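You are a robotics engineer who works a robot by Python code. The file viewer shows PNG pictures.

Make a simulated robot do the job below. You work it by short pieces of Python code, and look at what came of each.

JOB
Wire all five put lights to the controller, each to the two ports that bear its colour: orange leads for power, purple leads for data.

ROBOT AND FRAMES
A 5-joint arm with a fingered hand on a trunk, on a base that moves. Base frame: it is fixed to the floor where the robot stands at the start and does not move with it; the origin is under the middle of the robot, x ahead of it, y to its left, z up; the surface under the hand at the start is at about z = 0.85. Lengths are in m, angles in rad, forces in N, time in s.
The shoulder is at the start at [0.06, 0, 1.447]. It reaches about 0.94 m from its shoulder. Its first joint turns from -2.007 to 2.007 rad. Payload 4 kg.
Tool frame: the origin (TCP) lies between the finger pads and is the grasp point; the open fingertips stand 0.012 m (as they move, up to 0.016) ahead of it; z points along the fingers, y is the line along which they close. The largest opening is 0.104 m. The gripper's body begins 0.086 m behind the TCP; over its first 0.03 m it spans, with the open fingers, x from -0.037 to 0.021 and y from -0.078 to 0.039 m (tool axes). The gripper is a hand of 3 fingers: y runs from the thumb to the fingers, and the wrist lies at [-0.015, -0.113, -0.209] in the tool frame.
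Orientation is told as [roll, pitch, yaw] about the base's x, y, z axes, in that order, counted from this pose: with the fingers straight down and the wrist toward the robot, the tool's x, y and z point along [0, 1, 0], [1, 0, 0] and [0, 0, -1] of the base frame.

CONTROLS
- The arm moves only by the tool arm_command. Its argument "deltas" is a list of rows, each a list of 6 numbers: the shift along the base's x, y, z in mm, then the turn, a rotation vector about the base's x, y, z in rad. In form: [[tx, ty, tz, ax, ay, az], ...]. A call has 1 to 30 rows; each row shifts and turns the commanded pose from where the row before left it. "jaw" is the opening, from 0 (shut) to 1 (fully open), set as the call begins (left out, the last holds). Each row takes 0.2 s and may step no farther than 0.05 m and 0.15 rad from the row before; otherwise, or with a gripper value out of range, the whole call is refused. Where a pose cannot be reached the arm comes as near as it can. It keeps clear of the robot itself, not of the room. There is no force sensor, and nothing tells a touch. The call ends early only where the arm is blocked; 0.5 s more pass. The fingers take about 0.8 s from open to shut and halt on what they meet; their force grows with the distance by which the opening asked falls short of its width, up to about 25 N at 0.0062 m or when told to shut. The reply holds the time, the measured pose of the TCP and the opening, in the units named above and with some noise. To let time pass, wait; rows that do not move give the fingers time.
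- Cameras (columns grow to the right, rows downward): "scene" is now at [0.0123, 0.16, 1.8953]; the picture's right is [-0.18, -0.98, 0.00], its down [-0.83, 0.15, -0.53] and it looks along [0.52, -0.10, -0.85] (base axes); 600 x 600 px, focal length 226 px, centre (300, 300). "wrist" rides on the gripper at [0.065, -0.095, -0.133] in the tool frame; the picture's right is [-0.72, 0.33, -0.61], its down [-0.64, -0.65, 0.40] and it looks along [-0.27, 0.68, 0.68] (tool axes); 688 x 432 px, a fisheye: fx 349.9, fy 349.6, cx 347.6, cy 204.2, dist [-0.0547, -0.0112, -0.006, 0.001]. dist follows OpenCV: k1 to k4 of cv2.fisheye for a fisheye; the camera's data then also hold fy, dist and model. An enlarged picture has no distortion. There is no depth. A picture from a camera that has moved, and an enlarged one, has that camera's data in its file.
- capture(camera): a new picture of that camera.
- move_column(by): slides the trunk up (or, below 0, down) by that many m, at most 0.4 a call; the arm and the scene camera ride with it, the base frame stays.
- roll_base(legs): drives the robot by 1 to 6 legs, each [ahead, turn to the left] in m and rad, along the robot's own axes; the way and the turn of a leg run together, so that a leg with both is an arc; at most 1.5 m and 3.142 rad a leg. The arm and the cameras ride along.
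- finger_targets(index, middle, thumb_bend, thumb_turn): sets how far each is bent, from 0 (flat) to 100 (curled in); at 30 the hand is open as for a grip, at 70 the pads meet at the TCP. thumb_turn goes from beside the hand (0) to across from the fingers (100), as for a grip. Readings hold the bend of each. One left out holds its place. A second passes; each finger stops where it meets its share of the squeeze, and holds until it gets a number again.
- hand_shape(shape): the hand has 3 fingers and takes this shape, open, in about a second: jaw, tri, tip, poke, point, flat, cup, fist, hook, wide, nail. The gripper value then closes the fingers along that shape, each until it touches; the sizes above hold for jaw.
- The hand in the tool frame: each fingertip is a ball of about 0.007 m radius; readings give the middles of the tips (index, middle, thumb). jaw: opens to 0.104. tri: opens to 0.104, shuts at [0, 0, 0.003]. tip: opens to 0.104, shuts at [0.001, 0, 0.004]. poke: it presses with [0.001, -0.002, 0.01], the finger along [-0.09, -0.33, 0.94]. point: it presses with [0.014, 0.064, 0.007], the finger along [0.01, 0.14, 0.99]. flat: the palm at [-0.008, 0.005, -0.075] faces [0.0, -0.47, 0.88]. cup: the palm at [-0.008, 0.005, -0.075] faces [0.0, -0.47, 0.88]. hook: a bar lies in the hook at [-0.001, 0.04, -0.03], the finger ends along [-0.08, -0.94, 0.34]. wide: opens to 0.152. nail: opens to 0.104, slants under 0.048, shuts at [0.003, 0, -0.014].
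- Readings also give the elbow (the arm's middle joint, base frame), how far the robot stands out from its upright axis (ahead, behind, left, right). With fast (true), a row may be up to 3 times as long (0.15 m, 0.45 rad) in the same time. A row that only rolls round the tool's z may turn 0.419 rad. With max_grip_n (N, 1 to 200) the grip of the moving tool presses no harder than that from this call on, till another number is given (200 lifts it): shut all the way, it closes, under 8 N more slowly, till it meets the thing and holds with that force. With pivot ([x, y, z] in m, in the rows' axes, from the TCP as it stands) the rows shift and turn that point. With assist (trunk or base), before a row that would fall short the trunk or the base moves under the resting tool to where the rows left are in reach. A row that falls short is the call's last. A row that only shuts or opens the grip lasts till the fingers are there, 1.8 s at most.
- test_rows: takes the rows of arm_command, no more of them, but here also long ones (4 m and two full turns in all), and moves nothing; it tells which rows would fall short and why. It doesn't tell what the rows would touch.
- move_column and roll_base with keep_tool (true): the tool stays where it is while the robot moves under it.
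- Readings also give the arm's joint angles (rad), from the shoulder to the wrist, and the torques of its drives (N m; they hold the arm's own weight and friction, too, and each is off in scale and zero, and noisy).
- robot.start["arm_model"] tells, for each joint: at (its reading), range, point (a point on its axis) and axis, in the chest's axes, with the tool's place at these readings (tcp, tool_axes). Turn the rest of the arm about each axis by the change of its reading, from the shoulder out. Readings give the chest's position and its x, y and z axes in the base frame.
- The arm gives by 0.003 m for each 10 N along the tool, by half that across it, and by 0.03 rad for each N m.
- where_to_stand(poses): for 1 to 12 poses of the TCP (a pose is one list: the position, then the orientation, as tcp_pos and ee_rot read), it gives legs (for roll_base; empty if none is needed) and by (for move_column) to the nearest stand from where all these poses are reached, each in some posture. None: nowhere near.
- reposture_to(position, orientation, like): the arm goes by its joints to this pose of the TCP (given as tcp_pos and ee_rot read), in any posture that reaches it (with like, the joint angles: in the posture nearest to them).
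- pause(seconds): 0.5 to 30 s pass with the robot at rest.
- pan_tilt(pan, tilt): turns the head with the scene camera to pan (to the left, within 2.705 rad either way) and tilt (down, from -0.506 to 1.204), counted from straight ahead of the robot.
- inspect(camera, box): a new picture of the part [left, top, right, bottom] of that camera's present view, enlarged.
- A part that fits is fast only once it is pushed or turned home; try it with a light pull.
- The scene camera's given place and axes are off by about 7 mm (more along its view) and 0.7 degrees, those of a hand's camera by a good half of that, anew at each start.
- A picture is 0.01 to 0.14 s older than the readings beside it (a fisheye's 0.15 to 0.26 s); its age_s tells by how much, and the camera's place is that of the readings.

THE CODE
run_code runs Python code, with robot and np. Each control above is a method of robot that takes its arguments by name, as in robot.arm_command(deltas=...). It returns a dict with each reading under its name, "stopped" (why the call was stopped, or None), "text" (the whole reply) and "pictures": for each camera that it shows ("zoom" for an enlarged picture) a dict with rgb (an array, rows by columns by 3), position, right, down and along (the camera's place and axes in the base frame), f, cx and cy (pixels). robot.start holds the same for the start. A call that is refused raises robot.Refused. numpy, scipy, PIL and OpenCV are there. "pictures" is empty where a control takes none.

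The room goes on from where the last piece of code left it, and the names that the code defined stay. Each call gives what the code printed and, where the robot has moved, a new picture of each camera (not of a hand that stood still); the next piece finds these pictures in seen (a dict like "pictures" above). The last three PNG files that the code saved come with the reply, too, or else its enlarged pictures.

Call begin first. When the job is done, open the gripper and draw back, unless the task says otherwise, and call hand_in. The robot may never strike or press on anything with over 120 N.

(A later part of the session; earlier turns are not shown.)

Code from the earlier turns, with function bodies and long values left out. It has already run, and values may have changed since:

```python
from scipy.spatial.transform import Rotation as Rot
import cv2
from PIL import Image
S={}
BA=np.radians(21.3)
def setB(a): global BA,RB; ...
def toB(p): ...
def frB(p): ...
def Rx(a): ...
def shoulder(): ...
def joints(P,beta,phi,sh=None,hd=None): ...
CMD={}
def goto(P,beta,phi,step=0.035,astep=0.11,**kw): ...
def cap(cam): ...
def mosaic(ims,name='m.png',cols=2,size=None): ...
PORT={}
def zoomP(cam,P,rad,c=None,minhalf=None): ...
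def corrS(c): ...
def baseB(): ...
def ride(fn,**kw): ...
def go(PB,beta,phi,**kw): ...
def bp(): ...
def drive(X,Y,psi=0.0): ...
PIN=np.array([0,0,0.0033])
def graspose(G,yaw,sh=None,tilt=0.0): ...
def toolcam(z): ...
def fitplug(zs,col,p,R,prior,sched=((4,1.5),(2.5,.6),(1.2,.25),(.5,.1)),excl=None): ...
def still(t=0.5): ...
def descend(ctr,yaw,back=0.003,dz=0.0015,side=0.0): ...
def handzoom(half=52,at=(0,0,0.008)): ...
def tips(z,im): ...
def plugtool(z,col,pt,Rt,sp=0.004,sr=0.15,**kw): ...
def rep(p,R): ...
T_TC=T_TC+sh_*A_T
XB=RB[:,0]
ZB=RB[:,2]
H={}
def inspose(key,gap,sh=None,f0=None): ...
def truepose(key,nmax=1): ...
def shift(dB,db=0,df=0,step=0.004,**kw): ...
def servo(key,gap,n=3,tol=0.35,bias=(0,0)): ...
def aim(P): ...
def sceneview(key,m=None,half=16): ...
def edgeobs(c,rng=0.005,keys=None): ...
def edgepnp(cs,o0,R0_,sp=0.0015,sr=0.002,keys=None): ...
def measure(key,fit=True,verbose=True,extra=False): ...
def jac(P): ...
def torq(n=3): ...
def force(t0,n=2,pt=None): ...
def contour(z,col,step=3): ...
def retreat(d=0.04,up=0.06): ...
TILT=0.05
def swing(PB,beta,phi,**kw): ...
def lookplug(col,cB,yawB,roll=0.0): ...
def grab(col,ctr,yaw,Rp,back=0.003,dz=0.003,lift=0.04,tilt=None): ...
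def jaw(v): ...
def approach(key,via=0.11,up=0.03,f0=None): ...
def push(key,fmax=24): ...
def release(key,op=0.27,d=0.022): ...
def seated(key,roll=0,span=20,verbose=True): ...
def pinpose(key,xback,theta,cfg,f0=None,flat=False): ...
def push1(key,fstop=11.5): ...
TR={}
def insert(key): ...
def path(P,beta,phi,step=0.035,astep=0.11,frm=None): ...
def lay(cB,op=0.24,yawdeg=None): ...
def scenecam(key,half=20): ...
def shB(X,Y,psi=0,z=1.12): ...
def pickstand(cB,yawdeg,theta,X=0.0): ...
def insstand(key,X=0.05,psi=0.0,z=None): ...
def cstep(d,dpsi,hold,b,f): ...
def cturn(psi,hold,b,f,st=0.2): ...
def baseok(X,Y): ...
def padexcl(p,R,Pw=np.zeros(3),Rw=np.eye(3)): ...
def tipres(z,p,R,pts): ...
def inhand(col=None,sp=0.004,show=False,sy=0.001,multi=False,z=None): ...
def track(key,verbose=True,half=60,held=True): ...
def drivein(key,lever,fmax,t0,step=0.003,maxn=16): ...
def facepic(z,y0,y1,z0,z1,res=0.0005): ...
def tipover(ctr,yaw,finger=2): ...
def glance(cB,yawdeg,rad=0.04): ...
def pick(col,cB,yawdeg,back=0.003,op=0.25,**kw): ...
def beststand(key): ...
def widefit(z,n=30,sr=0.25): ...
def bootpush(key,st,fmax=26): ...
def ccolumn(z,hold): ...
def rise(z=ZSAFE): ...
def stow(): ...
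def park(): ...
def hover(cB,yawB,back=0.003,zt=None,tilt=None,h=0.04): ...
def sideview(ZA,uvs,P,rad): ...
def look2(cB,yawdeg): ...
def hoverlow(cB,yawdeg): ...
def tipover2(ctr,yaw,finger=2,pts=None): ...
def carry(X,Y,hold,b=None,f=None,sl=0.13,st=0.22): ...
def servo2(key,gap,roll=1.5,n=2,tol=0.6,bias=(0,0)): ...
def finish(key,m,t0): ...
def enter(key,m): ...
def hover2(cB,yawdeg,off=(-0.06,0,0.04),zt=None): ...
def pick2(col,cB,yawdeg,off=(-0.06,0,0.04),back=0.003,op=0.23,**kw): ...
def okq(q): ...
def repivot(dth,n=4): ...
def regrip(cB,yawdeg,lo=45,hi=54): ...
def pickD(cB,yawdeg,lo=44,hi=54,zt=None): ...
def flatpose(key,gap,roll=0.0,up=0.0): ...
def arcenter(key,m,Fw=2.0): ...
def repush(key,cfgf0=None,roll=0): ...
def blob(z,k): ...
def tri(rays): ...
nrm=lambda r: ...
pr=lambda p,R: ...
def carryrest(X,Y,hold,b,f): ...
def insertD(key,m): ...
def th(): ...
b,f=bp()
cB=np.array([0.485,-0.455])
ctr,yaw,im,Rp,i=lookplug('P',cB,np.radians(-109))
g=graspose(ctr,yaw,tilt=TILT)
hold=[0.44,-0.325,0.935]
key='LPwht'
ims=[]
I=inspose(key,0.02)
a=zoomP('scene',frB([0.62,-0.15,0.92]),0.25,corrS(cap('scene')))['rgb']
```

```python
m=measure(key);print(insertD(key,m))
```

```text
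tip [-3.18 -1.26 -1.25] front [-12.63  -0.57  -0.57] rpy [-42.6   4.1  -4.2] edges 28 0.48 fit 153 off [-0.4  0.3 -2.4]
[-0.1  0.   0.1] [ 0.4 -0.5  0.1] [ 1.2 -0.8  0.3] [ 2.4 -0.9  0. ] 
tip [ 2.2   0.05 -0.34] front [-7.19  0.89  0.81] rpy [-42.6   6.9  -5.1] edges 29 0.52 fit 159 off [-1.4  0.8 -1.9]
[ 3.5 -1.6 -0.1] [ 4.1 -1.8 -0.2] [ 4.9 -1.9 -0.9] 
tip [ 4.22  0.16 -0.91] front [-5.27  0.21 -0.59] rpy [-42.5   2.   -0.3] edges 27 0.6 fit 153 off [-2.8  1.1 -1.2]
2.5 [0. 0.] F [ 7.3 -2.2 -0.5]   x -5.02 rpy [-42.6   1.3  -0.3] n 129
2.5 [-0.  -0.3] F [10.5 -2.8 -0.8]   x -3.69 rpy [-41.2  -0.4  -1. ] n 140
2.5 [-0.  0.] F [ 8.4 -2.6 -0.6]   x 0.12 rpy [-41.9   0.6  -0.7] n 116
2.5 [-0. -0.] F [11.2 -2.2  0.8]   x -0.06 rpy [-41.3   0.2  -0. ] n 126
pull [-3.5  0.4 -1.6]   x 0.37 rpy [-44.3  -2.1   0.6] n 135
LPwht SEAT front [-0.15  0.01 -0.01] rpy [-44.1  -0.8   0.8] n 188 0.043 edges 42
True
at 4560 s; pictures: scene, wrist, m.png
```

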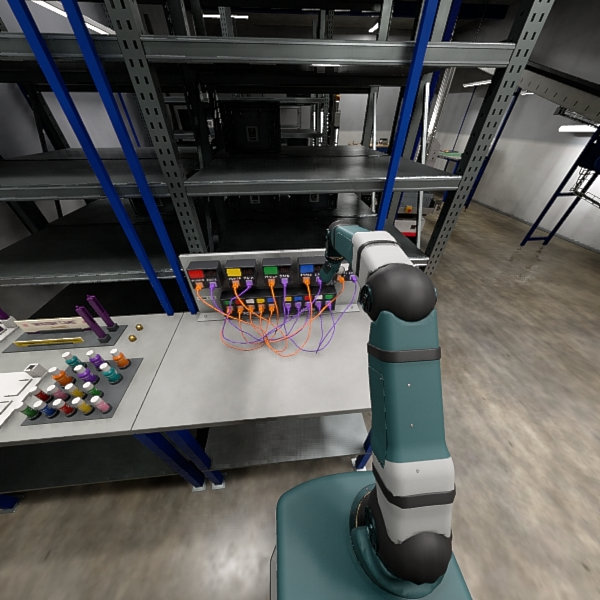

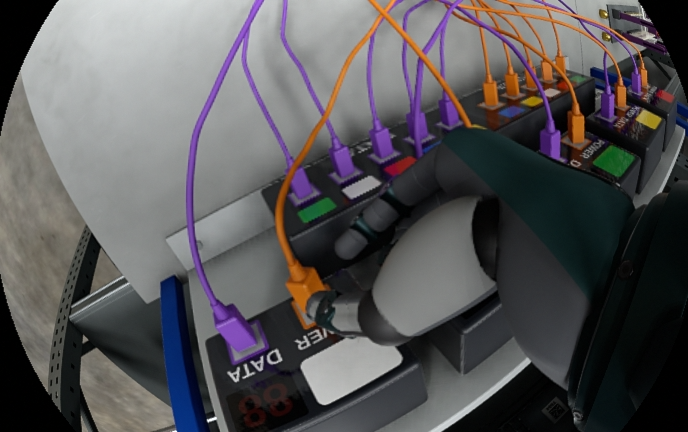

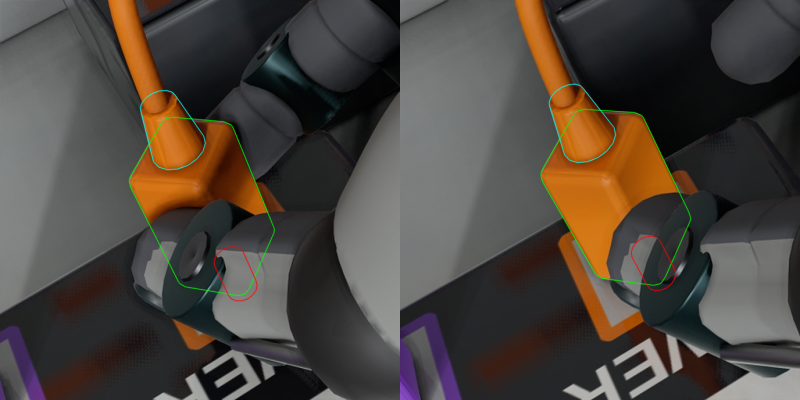

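```python
retreat(0.035,0.02);print(toB(CMD['p']),bp())
RES={}
def chk(k):
    try:
        if k[1]=='D':st=seated(k,verbose=False)
        else:
            c=[seated(k,r,20,verbose=False) for r in (-45,45)];st=max(c,key=lambda s:s['n'])
    except Exception as e:print(k,'ERR',e);return None
    print(k,st['front'].round(2),'roll',round(st['roll']),'n',st['n']);RES.setdefault(k,[]).append((st['n'],st['front'].round(2)))
    im=st['im'].copy();cv2.putText(im,f"{k} {st['front'][0]:.1f}",(10,45),0,1.4,(255,255,255),3);return im
ims=[]
for y,keys in ((-0.30,('LDwht','LPwht','CDgrn','CDwht')),(-0.18,('LDblu','LPblu','CDred','CDblu')),(-0.045,('LDgrn','LPgrn','CDyel','CPblu'))):
    b,f=1.12,-1.95-(-0.33-y)*(-0.0)
    az=np.arctan2(y+0.304,0.6);f=-1.85+az*1.3
    go([0.655,y,1.115],b,f,step=0.02)
    ims+=[chk(k) for k in keys]
mosaic([i for i in ims if i is not None],cols=4,size=350)
```

```text
[ 0.6544 -0.3282  1.112 ] (np.float64(1.1634641575846105), np.float64(-1.9874922659854903))
LDwht [-0.61  0.42  0.42] roll 3 n 135
LPwht [-0.47  0.24  0.35] roll -46 n 211
CDgrn [ 0.05  0.01 -0.08] roll -2 n 155
CDwht [-0.05  0.12 -0.06] roll 0 n 153
LDblu [-0.8   0.4   0.53] roll 4 n 153
LPblu [-0.55  0.17  0.47] roll -39 n 221
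CDred [0.02 0.08 0.06] roll -2 n 106
CDblu [ 0.06  0.22 -0.02] roll 0 n 173
LDgrn [-0.74  0.28  0.54] roll 4 n 140
LPgrn [-1.11  0.07  0.53] roll -49 n 222
CDyel [0.05 0.13 0.13] roll 2 n 133
CPblu [-0.59  0.17  0.34] roll 53 n 181
at 4575 s; pictures: scene, wrist, m.png
```

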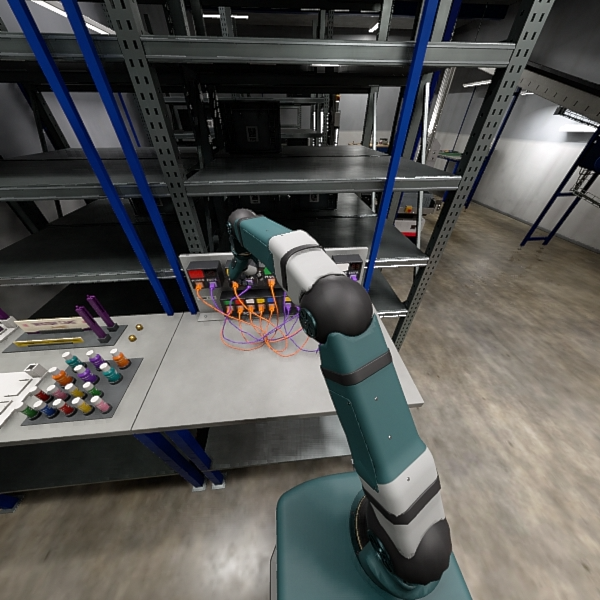

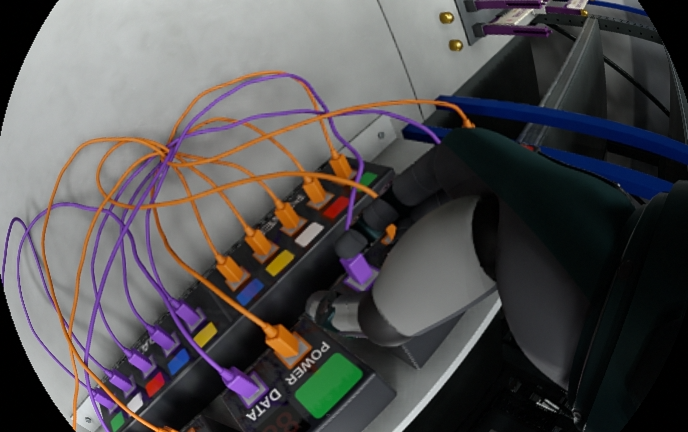

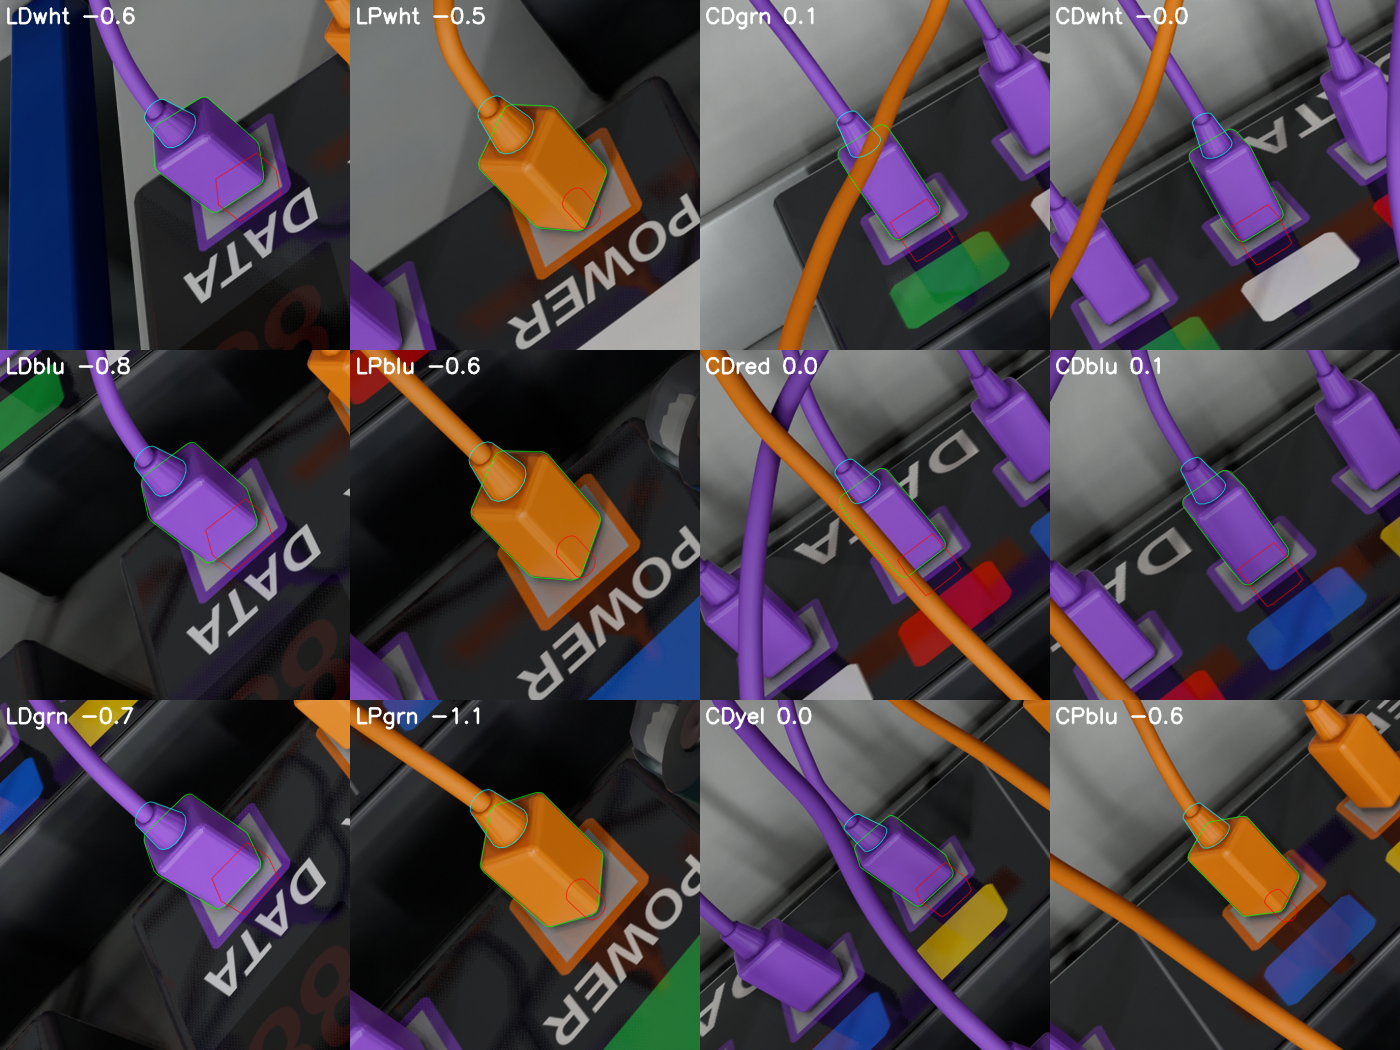

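```python
def repushP(key,cfg,roll0,theta=36):
    P0,R,b,f=pinpose(key,0.019,theta,cfg);q=joints(P0,b,f);yv=RB.T@R[:,1];print(key,'hand roll',round(np.degrees(np.arctan(yv[2]/yv[1])),1),q,toB(P0+R@T_TC));assert okq(q)
    jaw(0.24);zt=R[:,2];goto(P0-0.06*zt+0.02*ZB,b,f,step=0.015);goto(P0-0.03*zt,b,f,step=0.008);st=seated(key,roll0,10);im0=st['im']
    P=P0-st['off']+st['front'][0]/1000*XB-0.0015*zt;goto(P-0.012*zt,b,f,step=0.006);t0=torq(4);goto(P,b,f,step=0.004);F=force(t0,2,PIN);print('in place',F.round(1))
    Rp=RB@Rx(np.arctan(yv[2]/yv[1]))
    H.update(col='P',pt=CMD['R'].T@(st['p']-st['off']-P),Rt=CMD['R'].T@Rp);TR.update(R=st['R'],x=st['front'][0]);t0=torq(4)
    jaw(0.0);still();print(S['gripper_width'],force(t0,2).round(1))
    ok,F=drivein(key,0.022,14.5,t0,step=0.0025);roll=np.degrees(Rot.from_matrix(RB.T@TR['R']).as_euler('xyz')[0])
    shift([-F[0]*0.0006,0,0]);jaw(0.24);still();b,f=bp();goto(CMD['p']-CMD['R']@np.array([0,0,0.03]),b,f,step=0.005)
    st=seated(key,roll,10);goto(CMD['p']-CMD['R']@np.array([0,0,0.03]),b,f,step=0.01);return [im0,st['im']]
ims=repushP('LPgrn',-1,-49);mosaic(ims,cols=2,size=500)
```

```text
LPgrn hand roll -31.6 [-0.3506  0.6756  0.      1.1363  0.      0.8056 -1.5795] [ 0.5909 -0.1391  1.1624]
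LPgrn SEAT front [-0.73 -0.06  0.03] rpy [-48.7  -2.4   0.1] n 178 0.052 edges 65
in place [-0.3  0.   0.4]
0.0125 [-0.3 -0.4 -0.9]
2.5 [0. 0.] F [ 2.5 -0.7  0.1]   x -0.65 rpy [-45.3  -0.7   1.2] n 101
2.5 [0.3 0. ] F [ 5.9 -1.3  0.2]   x -0.75 rpy [-44.4  -0.8  -0.8] n 123
2.5 [-0.  0.] F [10.1 -1.3  0.1]   x -0.37 rpy [-42.8  -0.5  -1.3] n 114
2.5 [-0.4  0. ] F [13.1 -1.2  0.8]   x -0.05 rpy [-42.5   0.4  -0.7] n 113
LPgrn SEAT front [-0.14  0.04  0.2 ] rpy [-41.9  -0.4   0.1] n 180 0.049 edges 68
at 4600 s; pictures: scene, wrist, m.png
```

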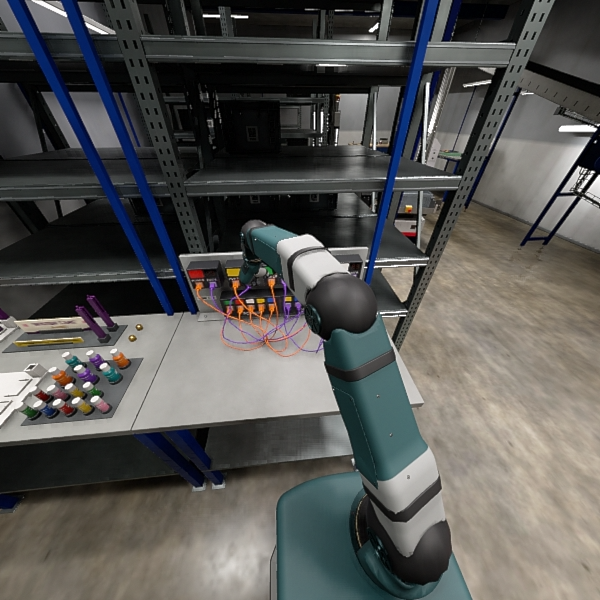

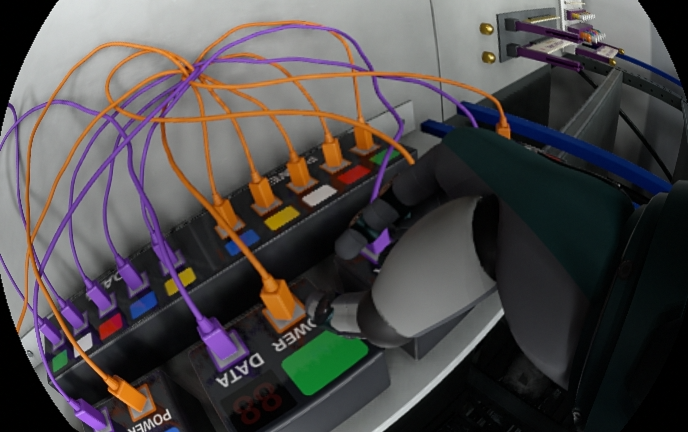

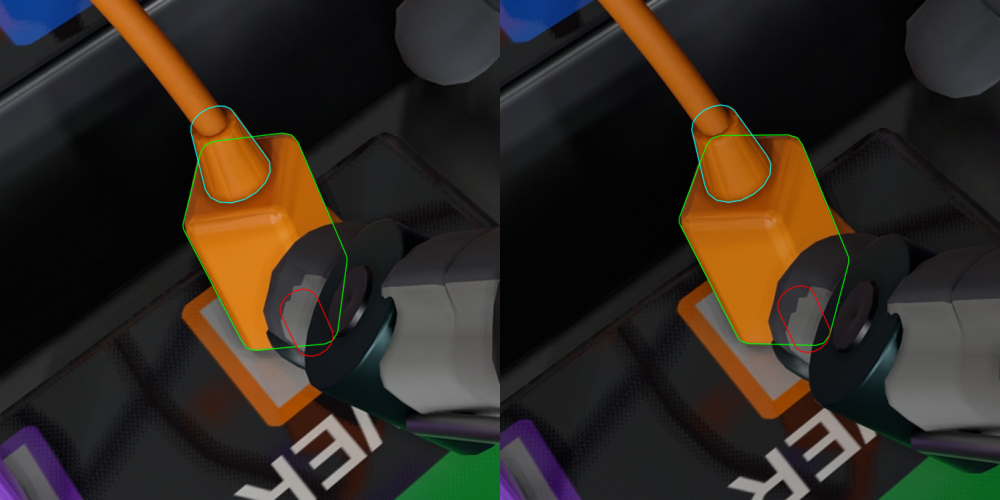

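```python
p=toB(CMD['p']);go([0.655,p[1],1.12],*bp(),step=0.015)
ims=[chk(k) for k in ('CPblu','CPyel','CPwht','CPred')]
for y,b,keys in ((0.09,1.05,('LDyel','LPyel','CPgrn','CPred')),(0.225,0.95,('LDred','LPred','CPgrn'))):
    az=np.arctan2(y+0.304,0.6);f=-1.85+az*1.0;print(joints(frB([0.65,y,1.115]),b,f))
    if not okq(joints(frB([0.65,y,1.115]),b,f)):break
    go([0.65,y,1.115],b,f,step=0.02)
    ims+=[chk(k) for k in keys]
mosaic([i for i in ims if i is not None],cols=4,size=350)
```

```text
CPblu [-0.53  0.2  -0.01] roll 54 n 134
CPyel [-0.52  0.02 -0.05] roll 63 n 187
CPwht [-0.15  0.09 -0.1 ] roll 52 n 190
CPred [-0.61  0.04  0.01] roll 46 n 174
[-0.6226  0.7639  0.      0.795   0.      1.0619 -1.269 ]
LDyel [-0.82  0.21  0.54] roll 5 n 115
LPyel [-0.81  0.04  0.66] roll -37 n 202
CPgrn [-0.82  0.08  0.37] roll 64 n 184
CPred [-0.93  0.03  0.45] roll 47 n 181
None
at 4611 s; pictures: scene, wrist, m.png
```

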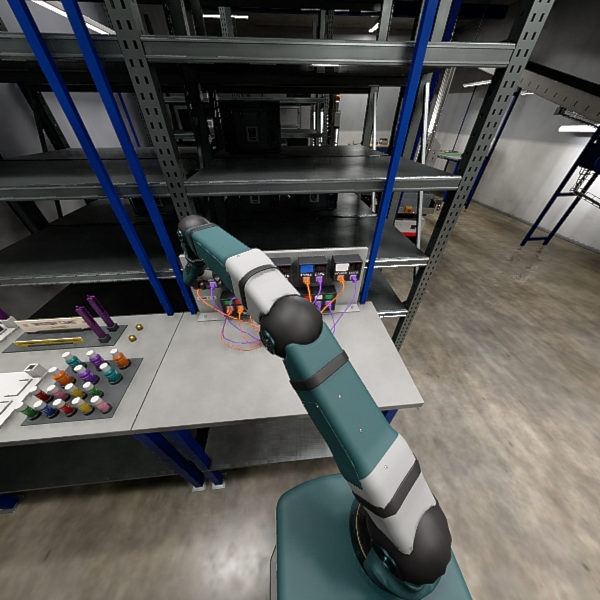

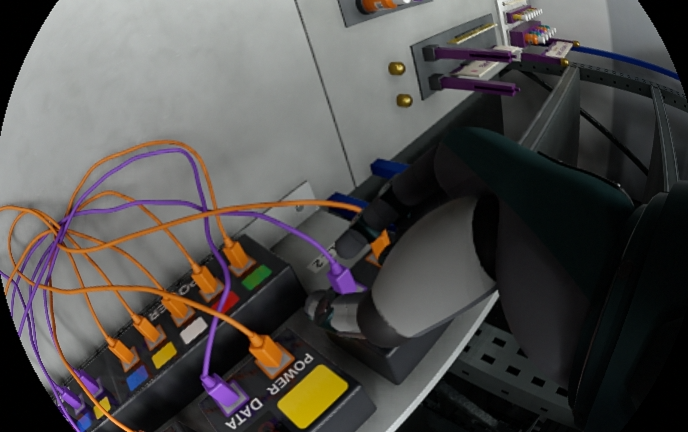

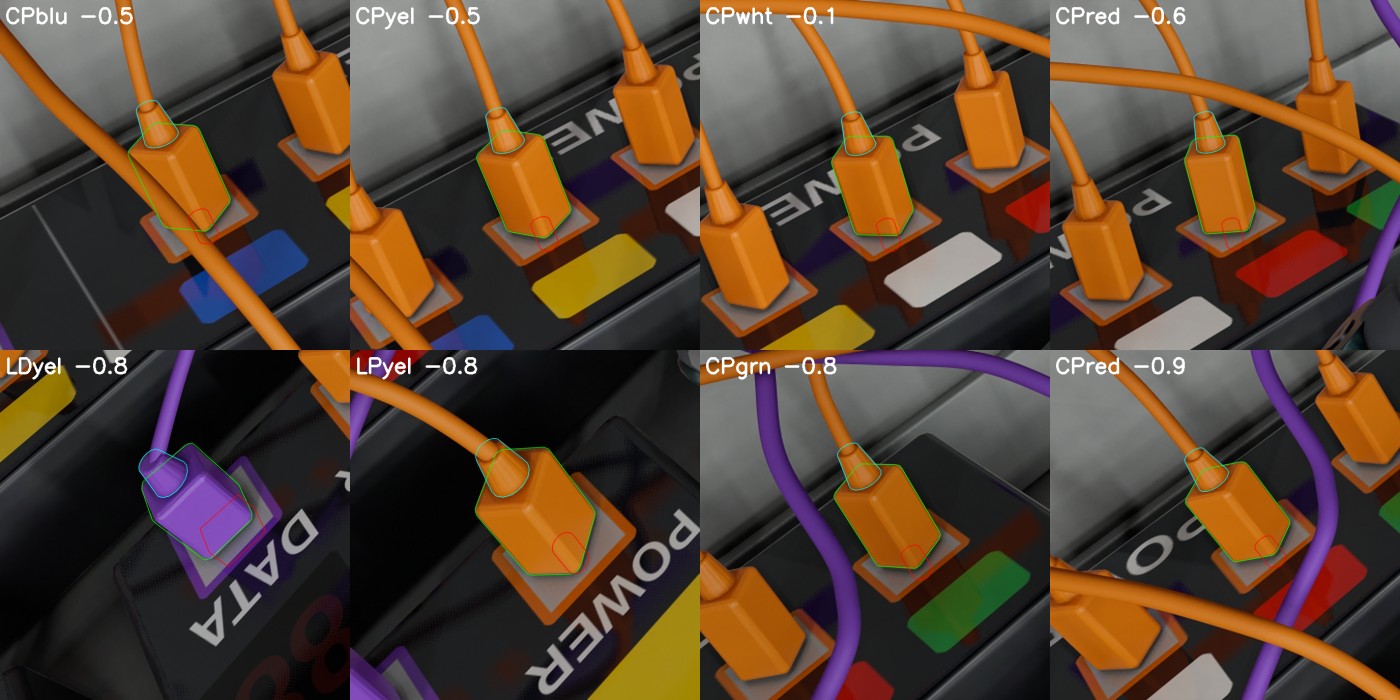

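```python
import inspect as _i
print(bp(), baseB())
```

```text
(np.float64(1.0507848696744115), np.float64(-1.2696704696118453)) [-0.0037 -0.3033  0.0034]
at 4611 s; pictures: none, as the robot has not moved
```

```python
stow(); drive(-0.02,-0.05,0.0)
print(okq(joints(frB([0.65,0.225,1.115]),1.05,-1.4)), toB(CMD['p']), bp())
```

```text
base [-0.0193 -0.0491  0.0083] [-0.0013, -0.0523, 0.38] [-0.0003, -0.0527, 1.0704]
True [ 0.5204 -0.0442  1.1252] (np.float64(0.5001951284920336), np.float64(-0.4989001436275295))
at 4624 s; pictures: scene, wrist
```

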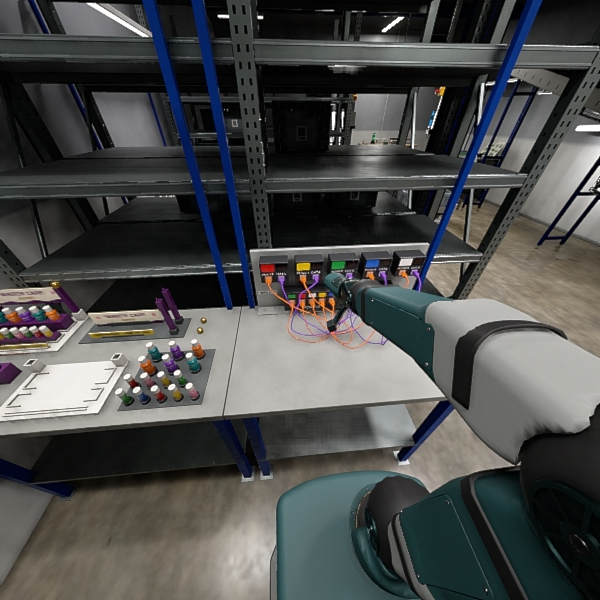

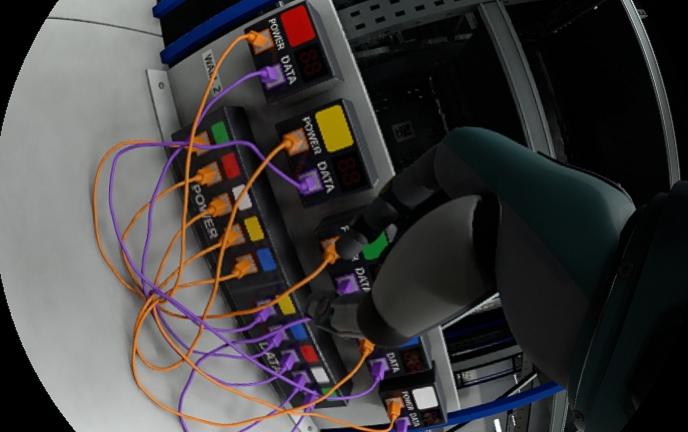

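```python
go([0.58,0.1,1.125],0.8,-1.0,step=0.03)
go([0.65,0.225,1.115],1.05,-1.4,step=0.03)
ims=[chk('LDred'),chk('LPred')]
ims=[i for i in ims if i is not None]
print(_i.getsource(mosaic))
mosaic(ims,2,500)
```

```text
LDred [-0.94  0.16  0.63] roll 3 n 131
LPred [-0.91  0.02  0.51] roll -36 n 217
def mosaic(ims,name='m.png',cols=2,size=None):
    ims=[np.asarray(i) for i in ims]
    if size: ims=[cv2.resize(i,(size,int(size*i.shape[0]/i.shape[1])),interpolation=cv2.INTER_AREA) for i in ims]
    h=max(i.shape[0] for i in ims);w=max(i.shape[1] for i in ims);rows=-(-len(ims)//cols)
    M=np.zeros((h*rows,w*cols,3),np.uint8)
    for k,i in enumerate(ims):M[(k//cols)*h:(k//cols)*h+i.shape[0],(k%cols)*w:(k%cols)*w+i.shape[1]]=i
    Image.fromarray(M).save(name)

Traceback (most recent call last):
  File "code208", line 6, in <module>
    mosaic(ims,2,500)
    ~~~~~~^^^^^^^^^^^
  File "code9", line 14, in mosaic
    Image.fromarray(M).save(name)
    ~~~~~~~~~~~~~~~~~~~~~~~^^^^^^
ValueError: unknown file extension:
at 4630 s; pictures: scene, wrist, 6539_zoom.png, 6542_zoom.png, 6545_zoom.png
```

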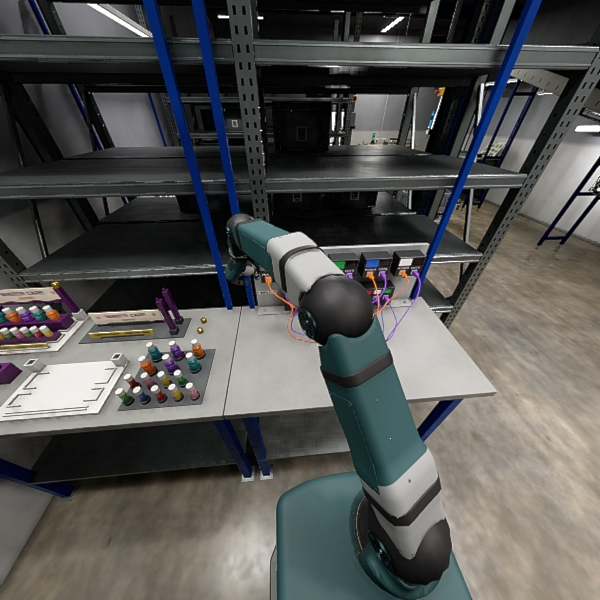

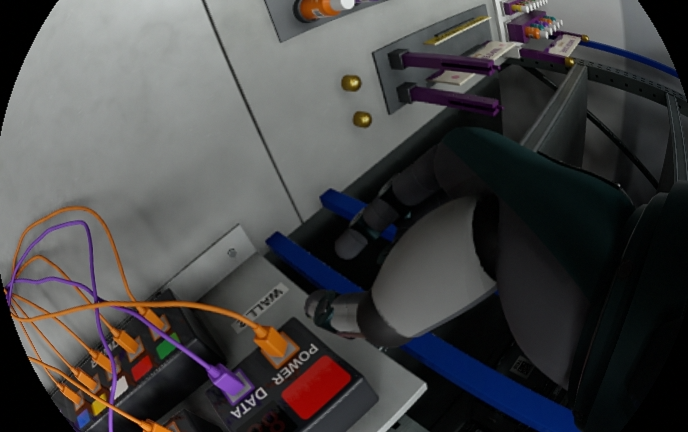

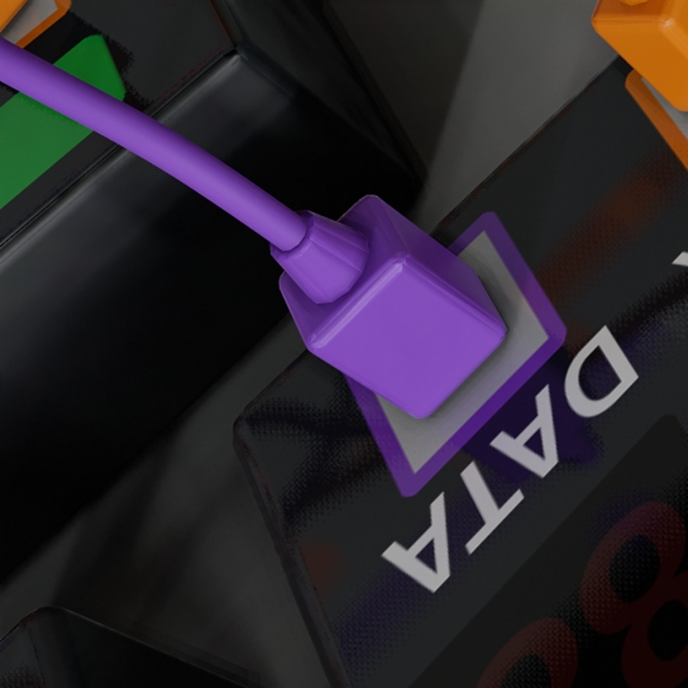

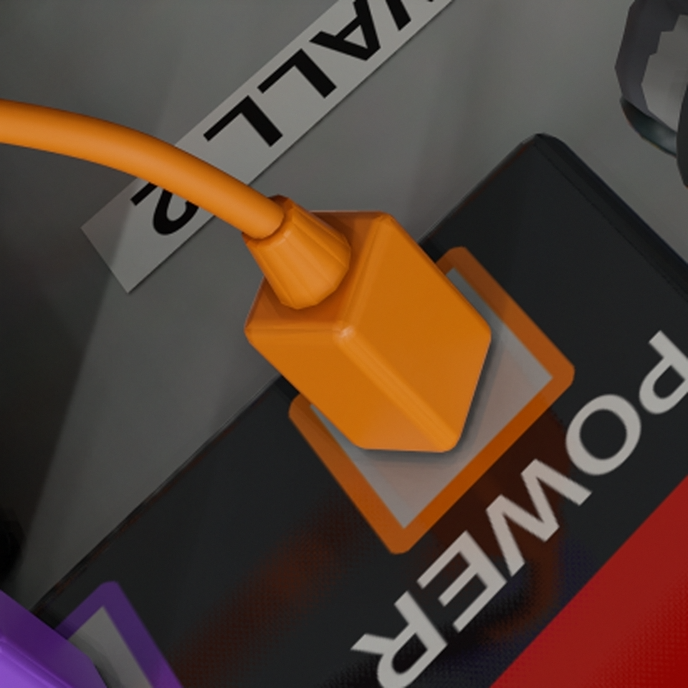

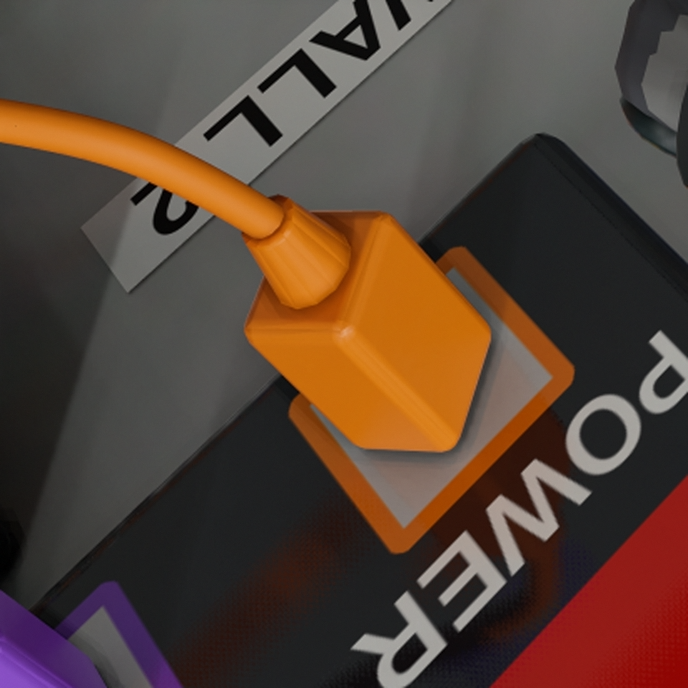

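```python
print('cam now',toB(CMD['p']+CMD['R']@T_TC), toB(PORT['LDred']),toB(PORT['LPred']),toB(shoulder()))
key='LDred'
G=PORT[key]-0.019*XB+[0,0,0.002]
try:
    g=graspose(G,BA,tilt=0.0);print(g['theta'],g['cfg'],g['q'],okq(g['q']),g['b'],g['f'],toB(g['P']),toB(g['P']+g['R']@T_TC))
except Exception as e:print(e)
for cfg in (1,-1):
    try:
        P0,R,b,f=pinpose('LPred',0.019,36,cfg);q=joints(P0,b,f);yv=RB.T@R[:,1]
        print(cfg,b,f,round(np.degrees(np.arctan(yv[2]/yv[1])),1),q,okq(q),toB(P0+R@T_TC))
    except Exception as e:print(e)
```

```text
cam now [0.5183 0.176  1.2267] [0.7453 0.1239 1.0502] [0.7453 0.1739 1.0502] [ 0.0408 -0.0488  1.0705]
88.52625003740852 1 [-0.2915  0.6187  0.      1.8883  0.     -0.9567 -1.5863] True -0.02053333614692218 -1.5863044429437143 [0.7232 0.125  1.0522] [0.565  0.0799 0.982 ]
1 1.0589473767029167 2.312101178980299 52.1 [-0.2811  0.6148  0.      1.3072  0.      0.7077  2.3121] True [0.6988 0.1131 1.2185]
-1 1.0439473794690786 -1.5651187458474023 -31.2 [-0.3581  0.748   0.      1.0139  0.      0.8528 -1.5651] True [0.5909 0.13   1.162 ]
at 4630 s; pictures: none, as the robot has not moved
```

```python
P0,R,b,f=pinpose('LPred',0.019,36,-1);zt=R[:,2]
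print(toB(P0-0.06*zt+0.02*ZB),toB(P0-0.03*zt),S['gripper_width'])
goto(P0-0.06*zt+0.02*ZB,b,f,step=0.012);goto(P0-0.03*zt,b,f,step=0.008)
s1=seated('LPred',-36,10);s2=seated('LDred')
mosaic([s1['im'],s2['im']],'m.png',2,600)
```

```text
[0.6891 0.201  1.1137] [0.7067 0.1884 1.0729] 0.0262
LPred SEAT front [-0.08 -0.01 -0.17] rpy [-34.2  -2.    1.8] n 173 0.033 edges 45
LDred SEAT front [-1.05  0.11  0.66] rpy [ 1.  -0.7  1.1] n 204 0.047 edges 55
at 4633 s; pictures: scene, wrist, m.png
```

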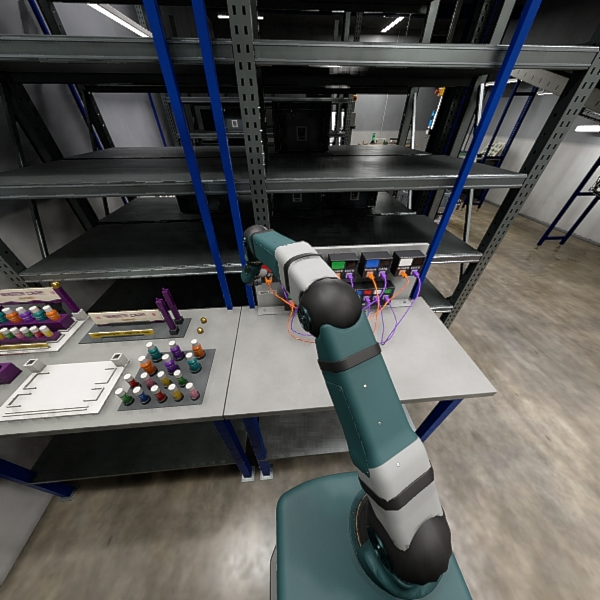

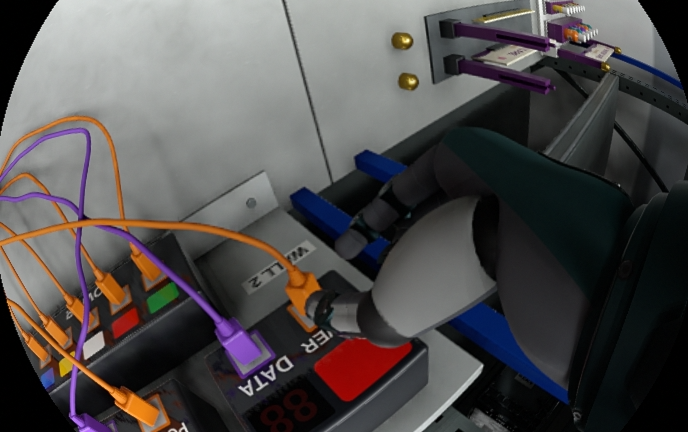

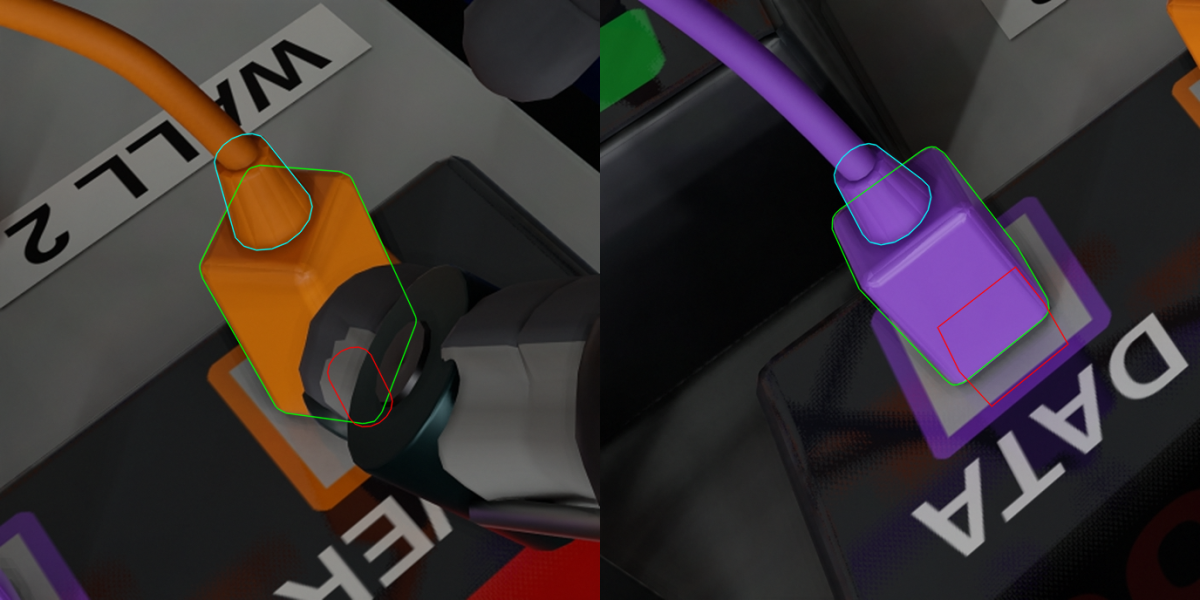

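```python
b,f=bp()
goto(P0-0.06*zt+0.02*ZB,b,f,step=0.01)
go([0.62,0.2,1.14],b,f,step=0.02)
go([0.56,0.1,1.14],0.8,-1.0,step=0.03)
stow()
park()
r=robot.hand_shape(shape='jaw');jaw(1.0)
print(toB(CMD['p']),S['gripper_width'])
robot.pause(seconds=3)
c=corrS(cap('scene'))
z=zoomP('scene',frB([0.68,-0.08,0.97]),0.36,c)
Image.fromarray(z['rgb']).resize((1200,1200),Image.LANCZOS).save('final.png')
```

```text
[ 0.0881 -0.6472  1.1406] 0.0979
at 4652 s; pictures: scene, wrist, final.png
```

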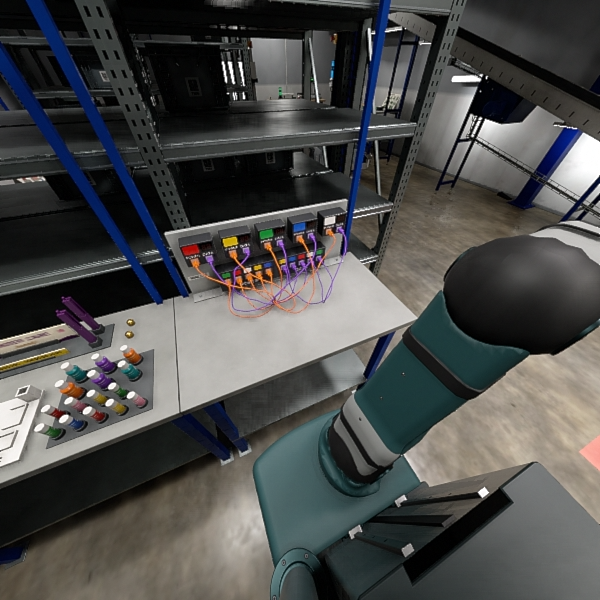

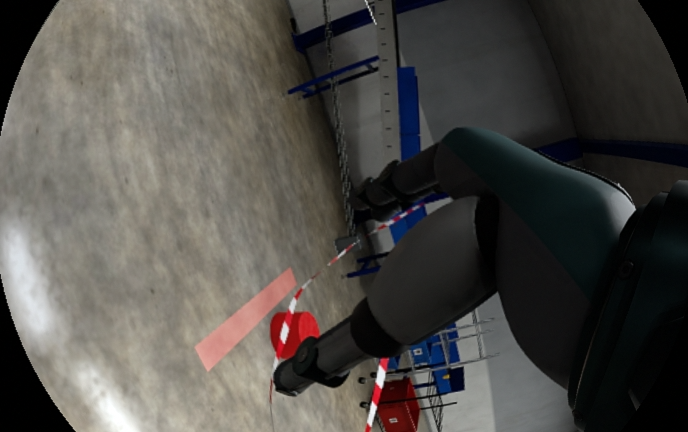

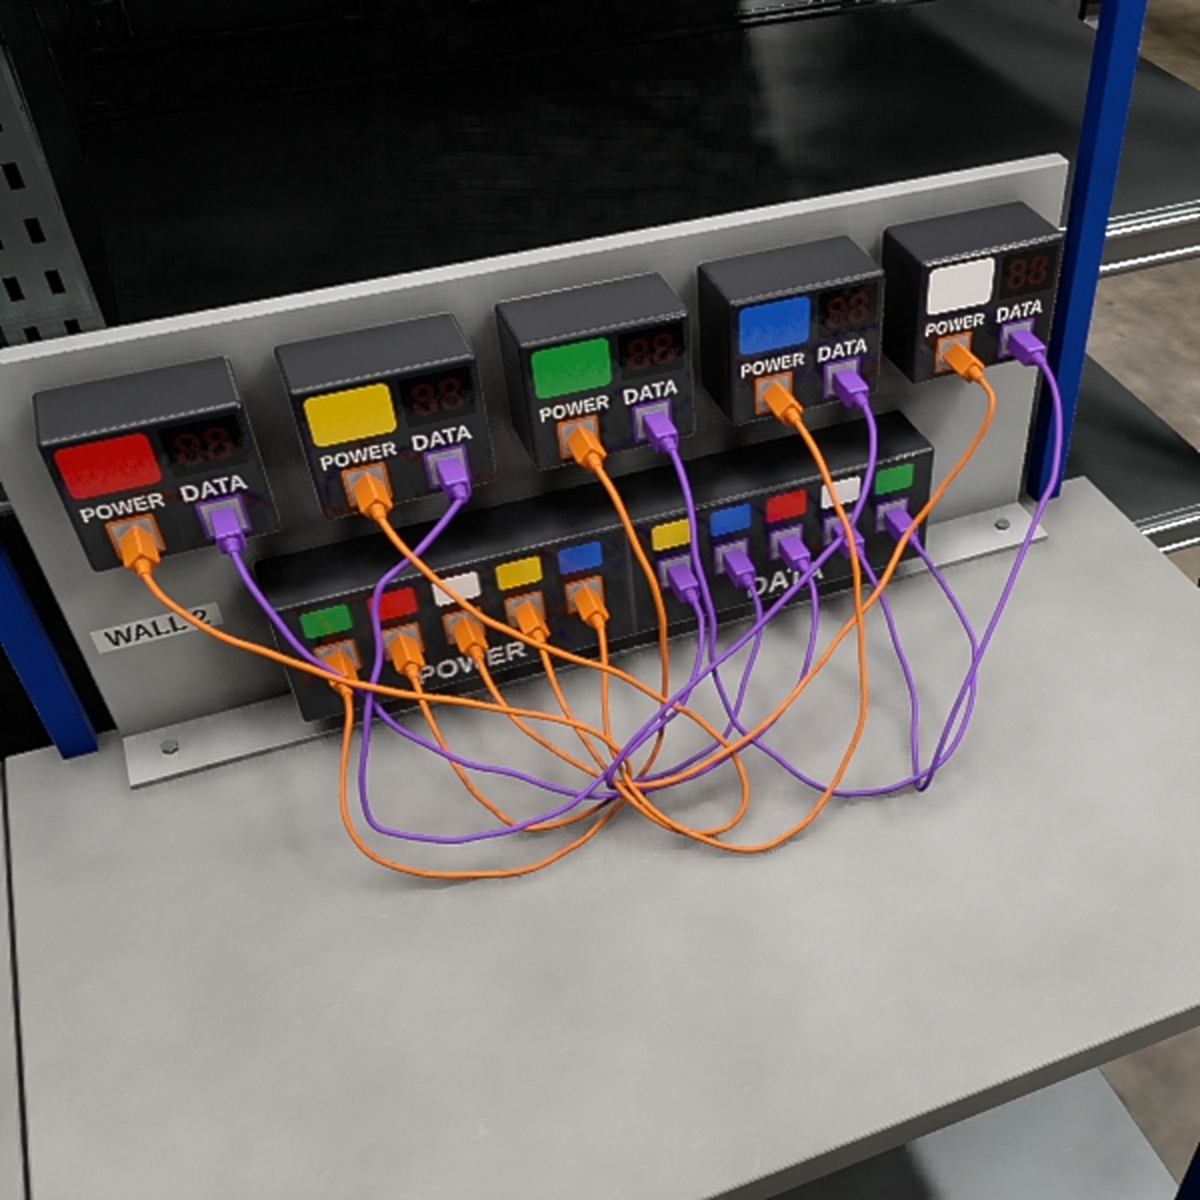

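Request:
hand_in()

```text
Handed in.
```

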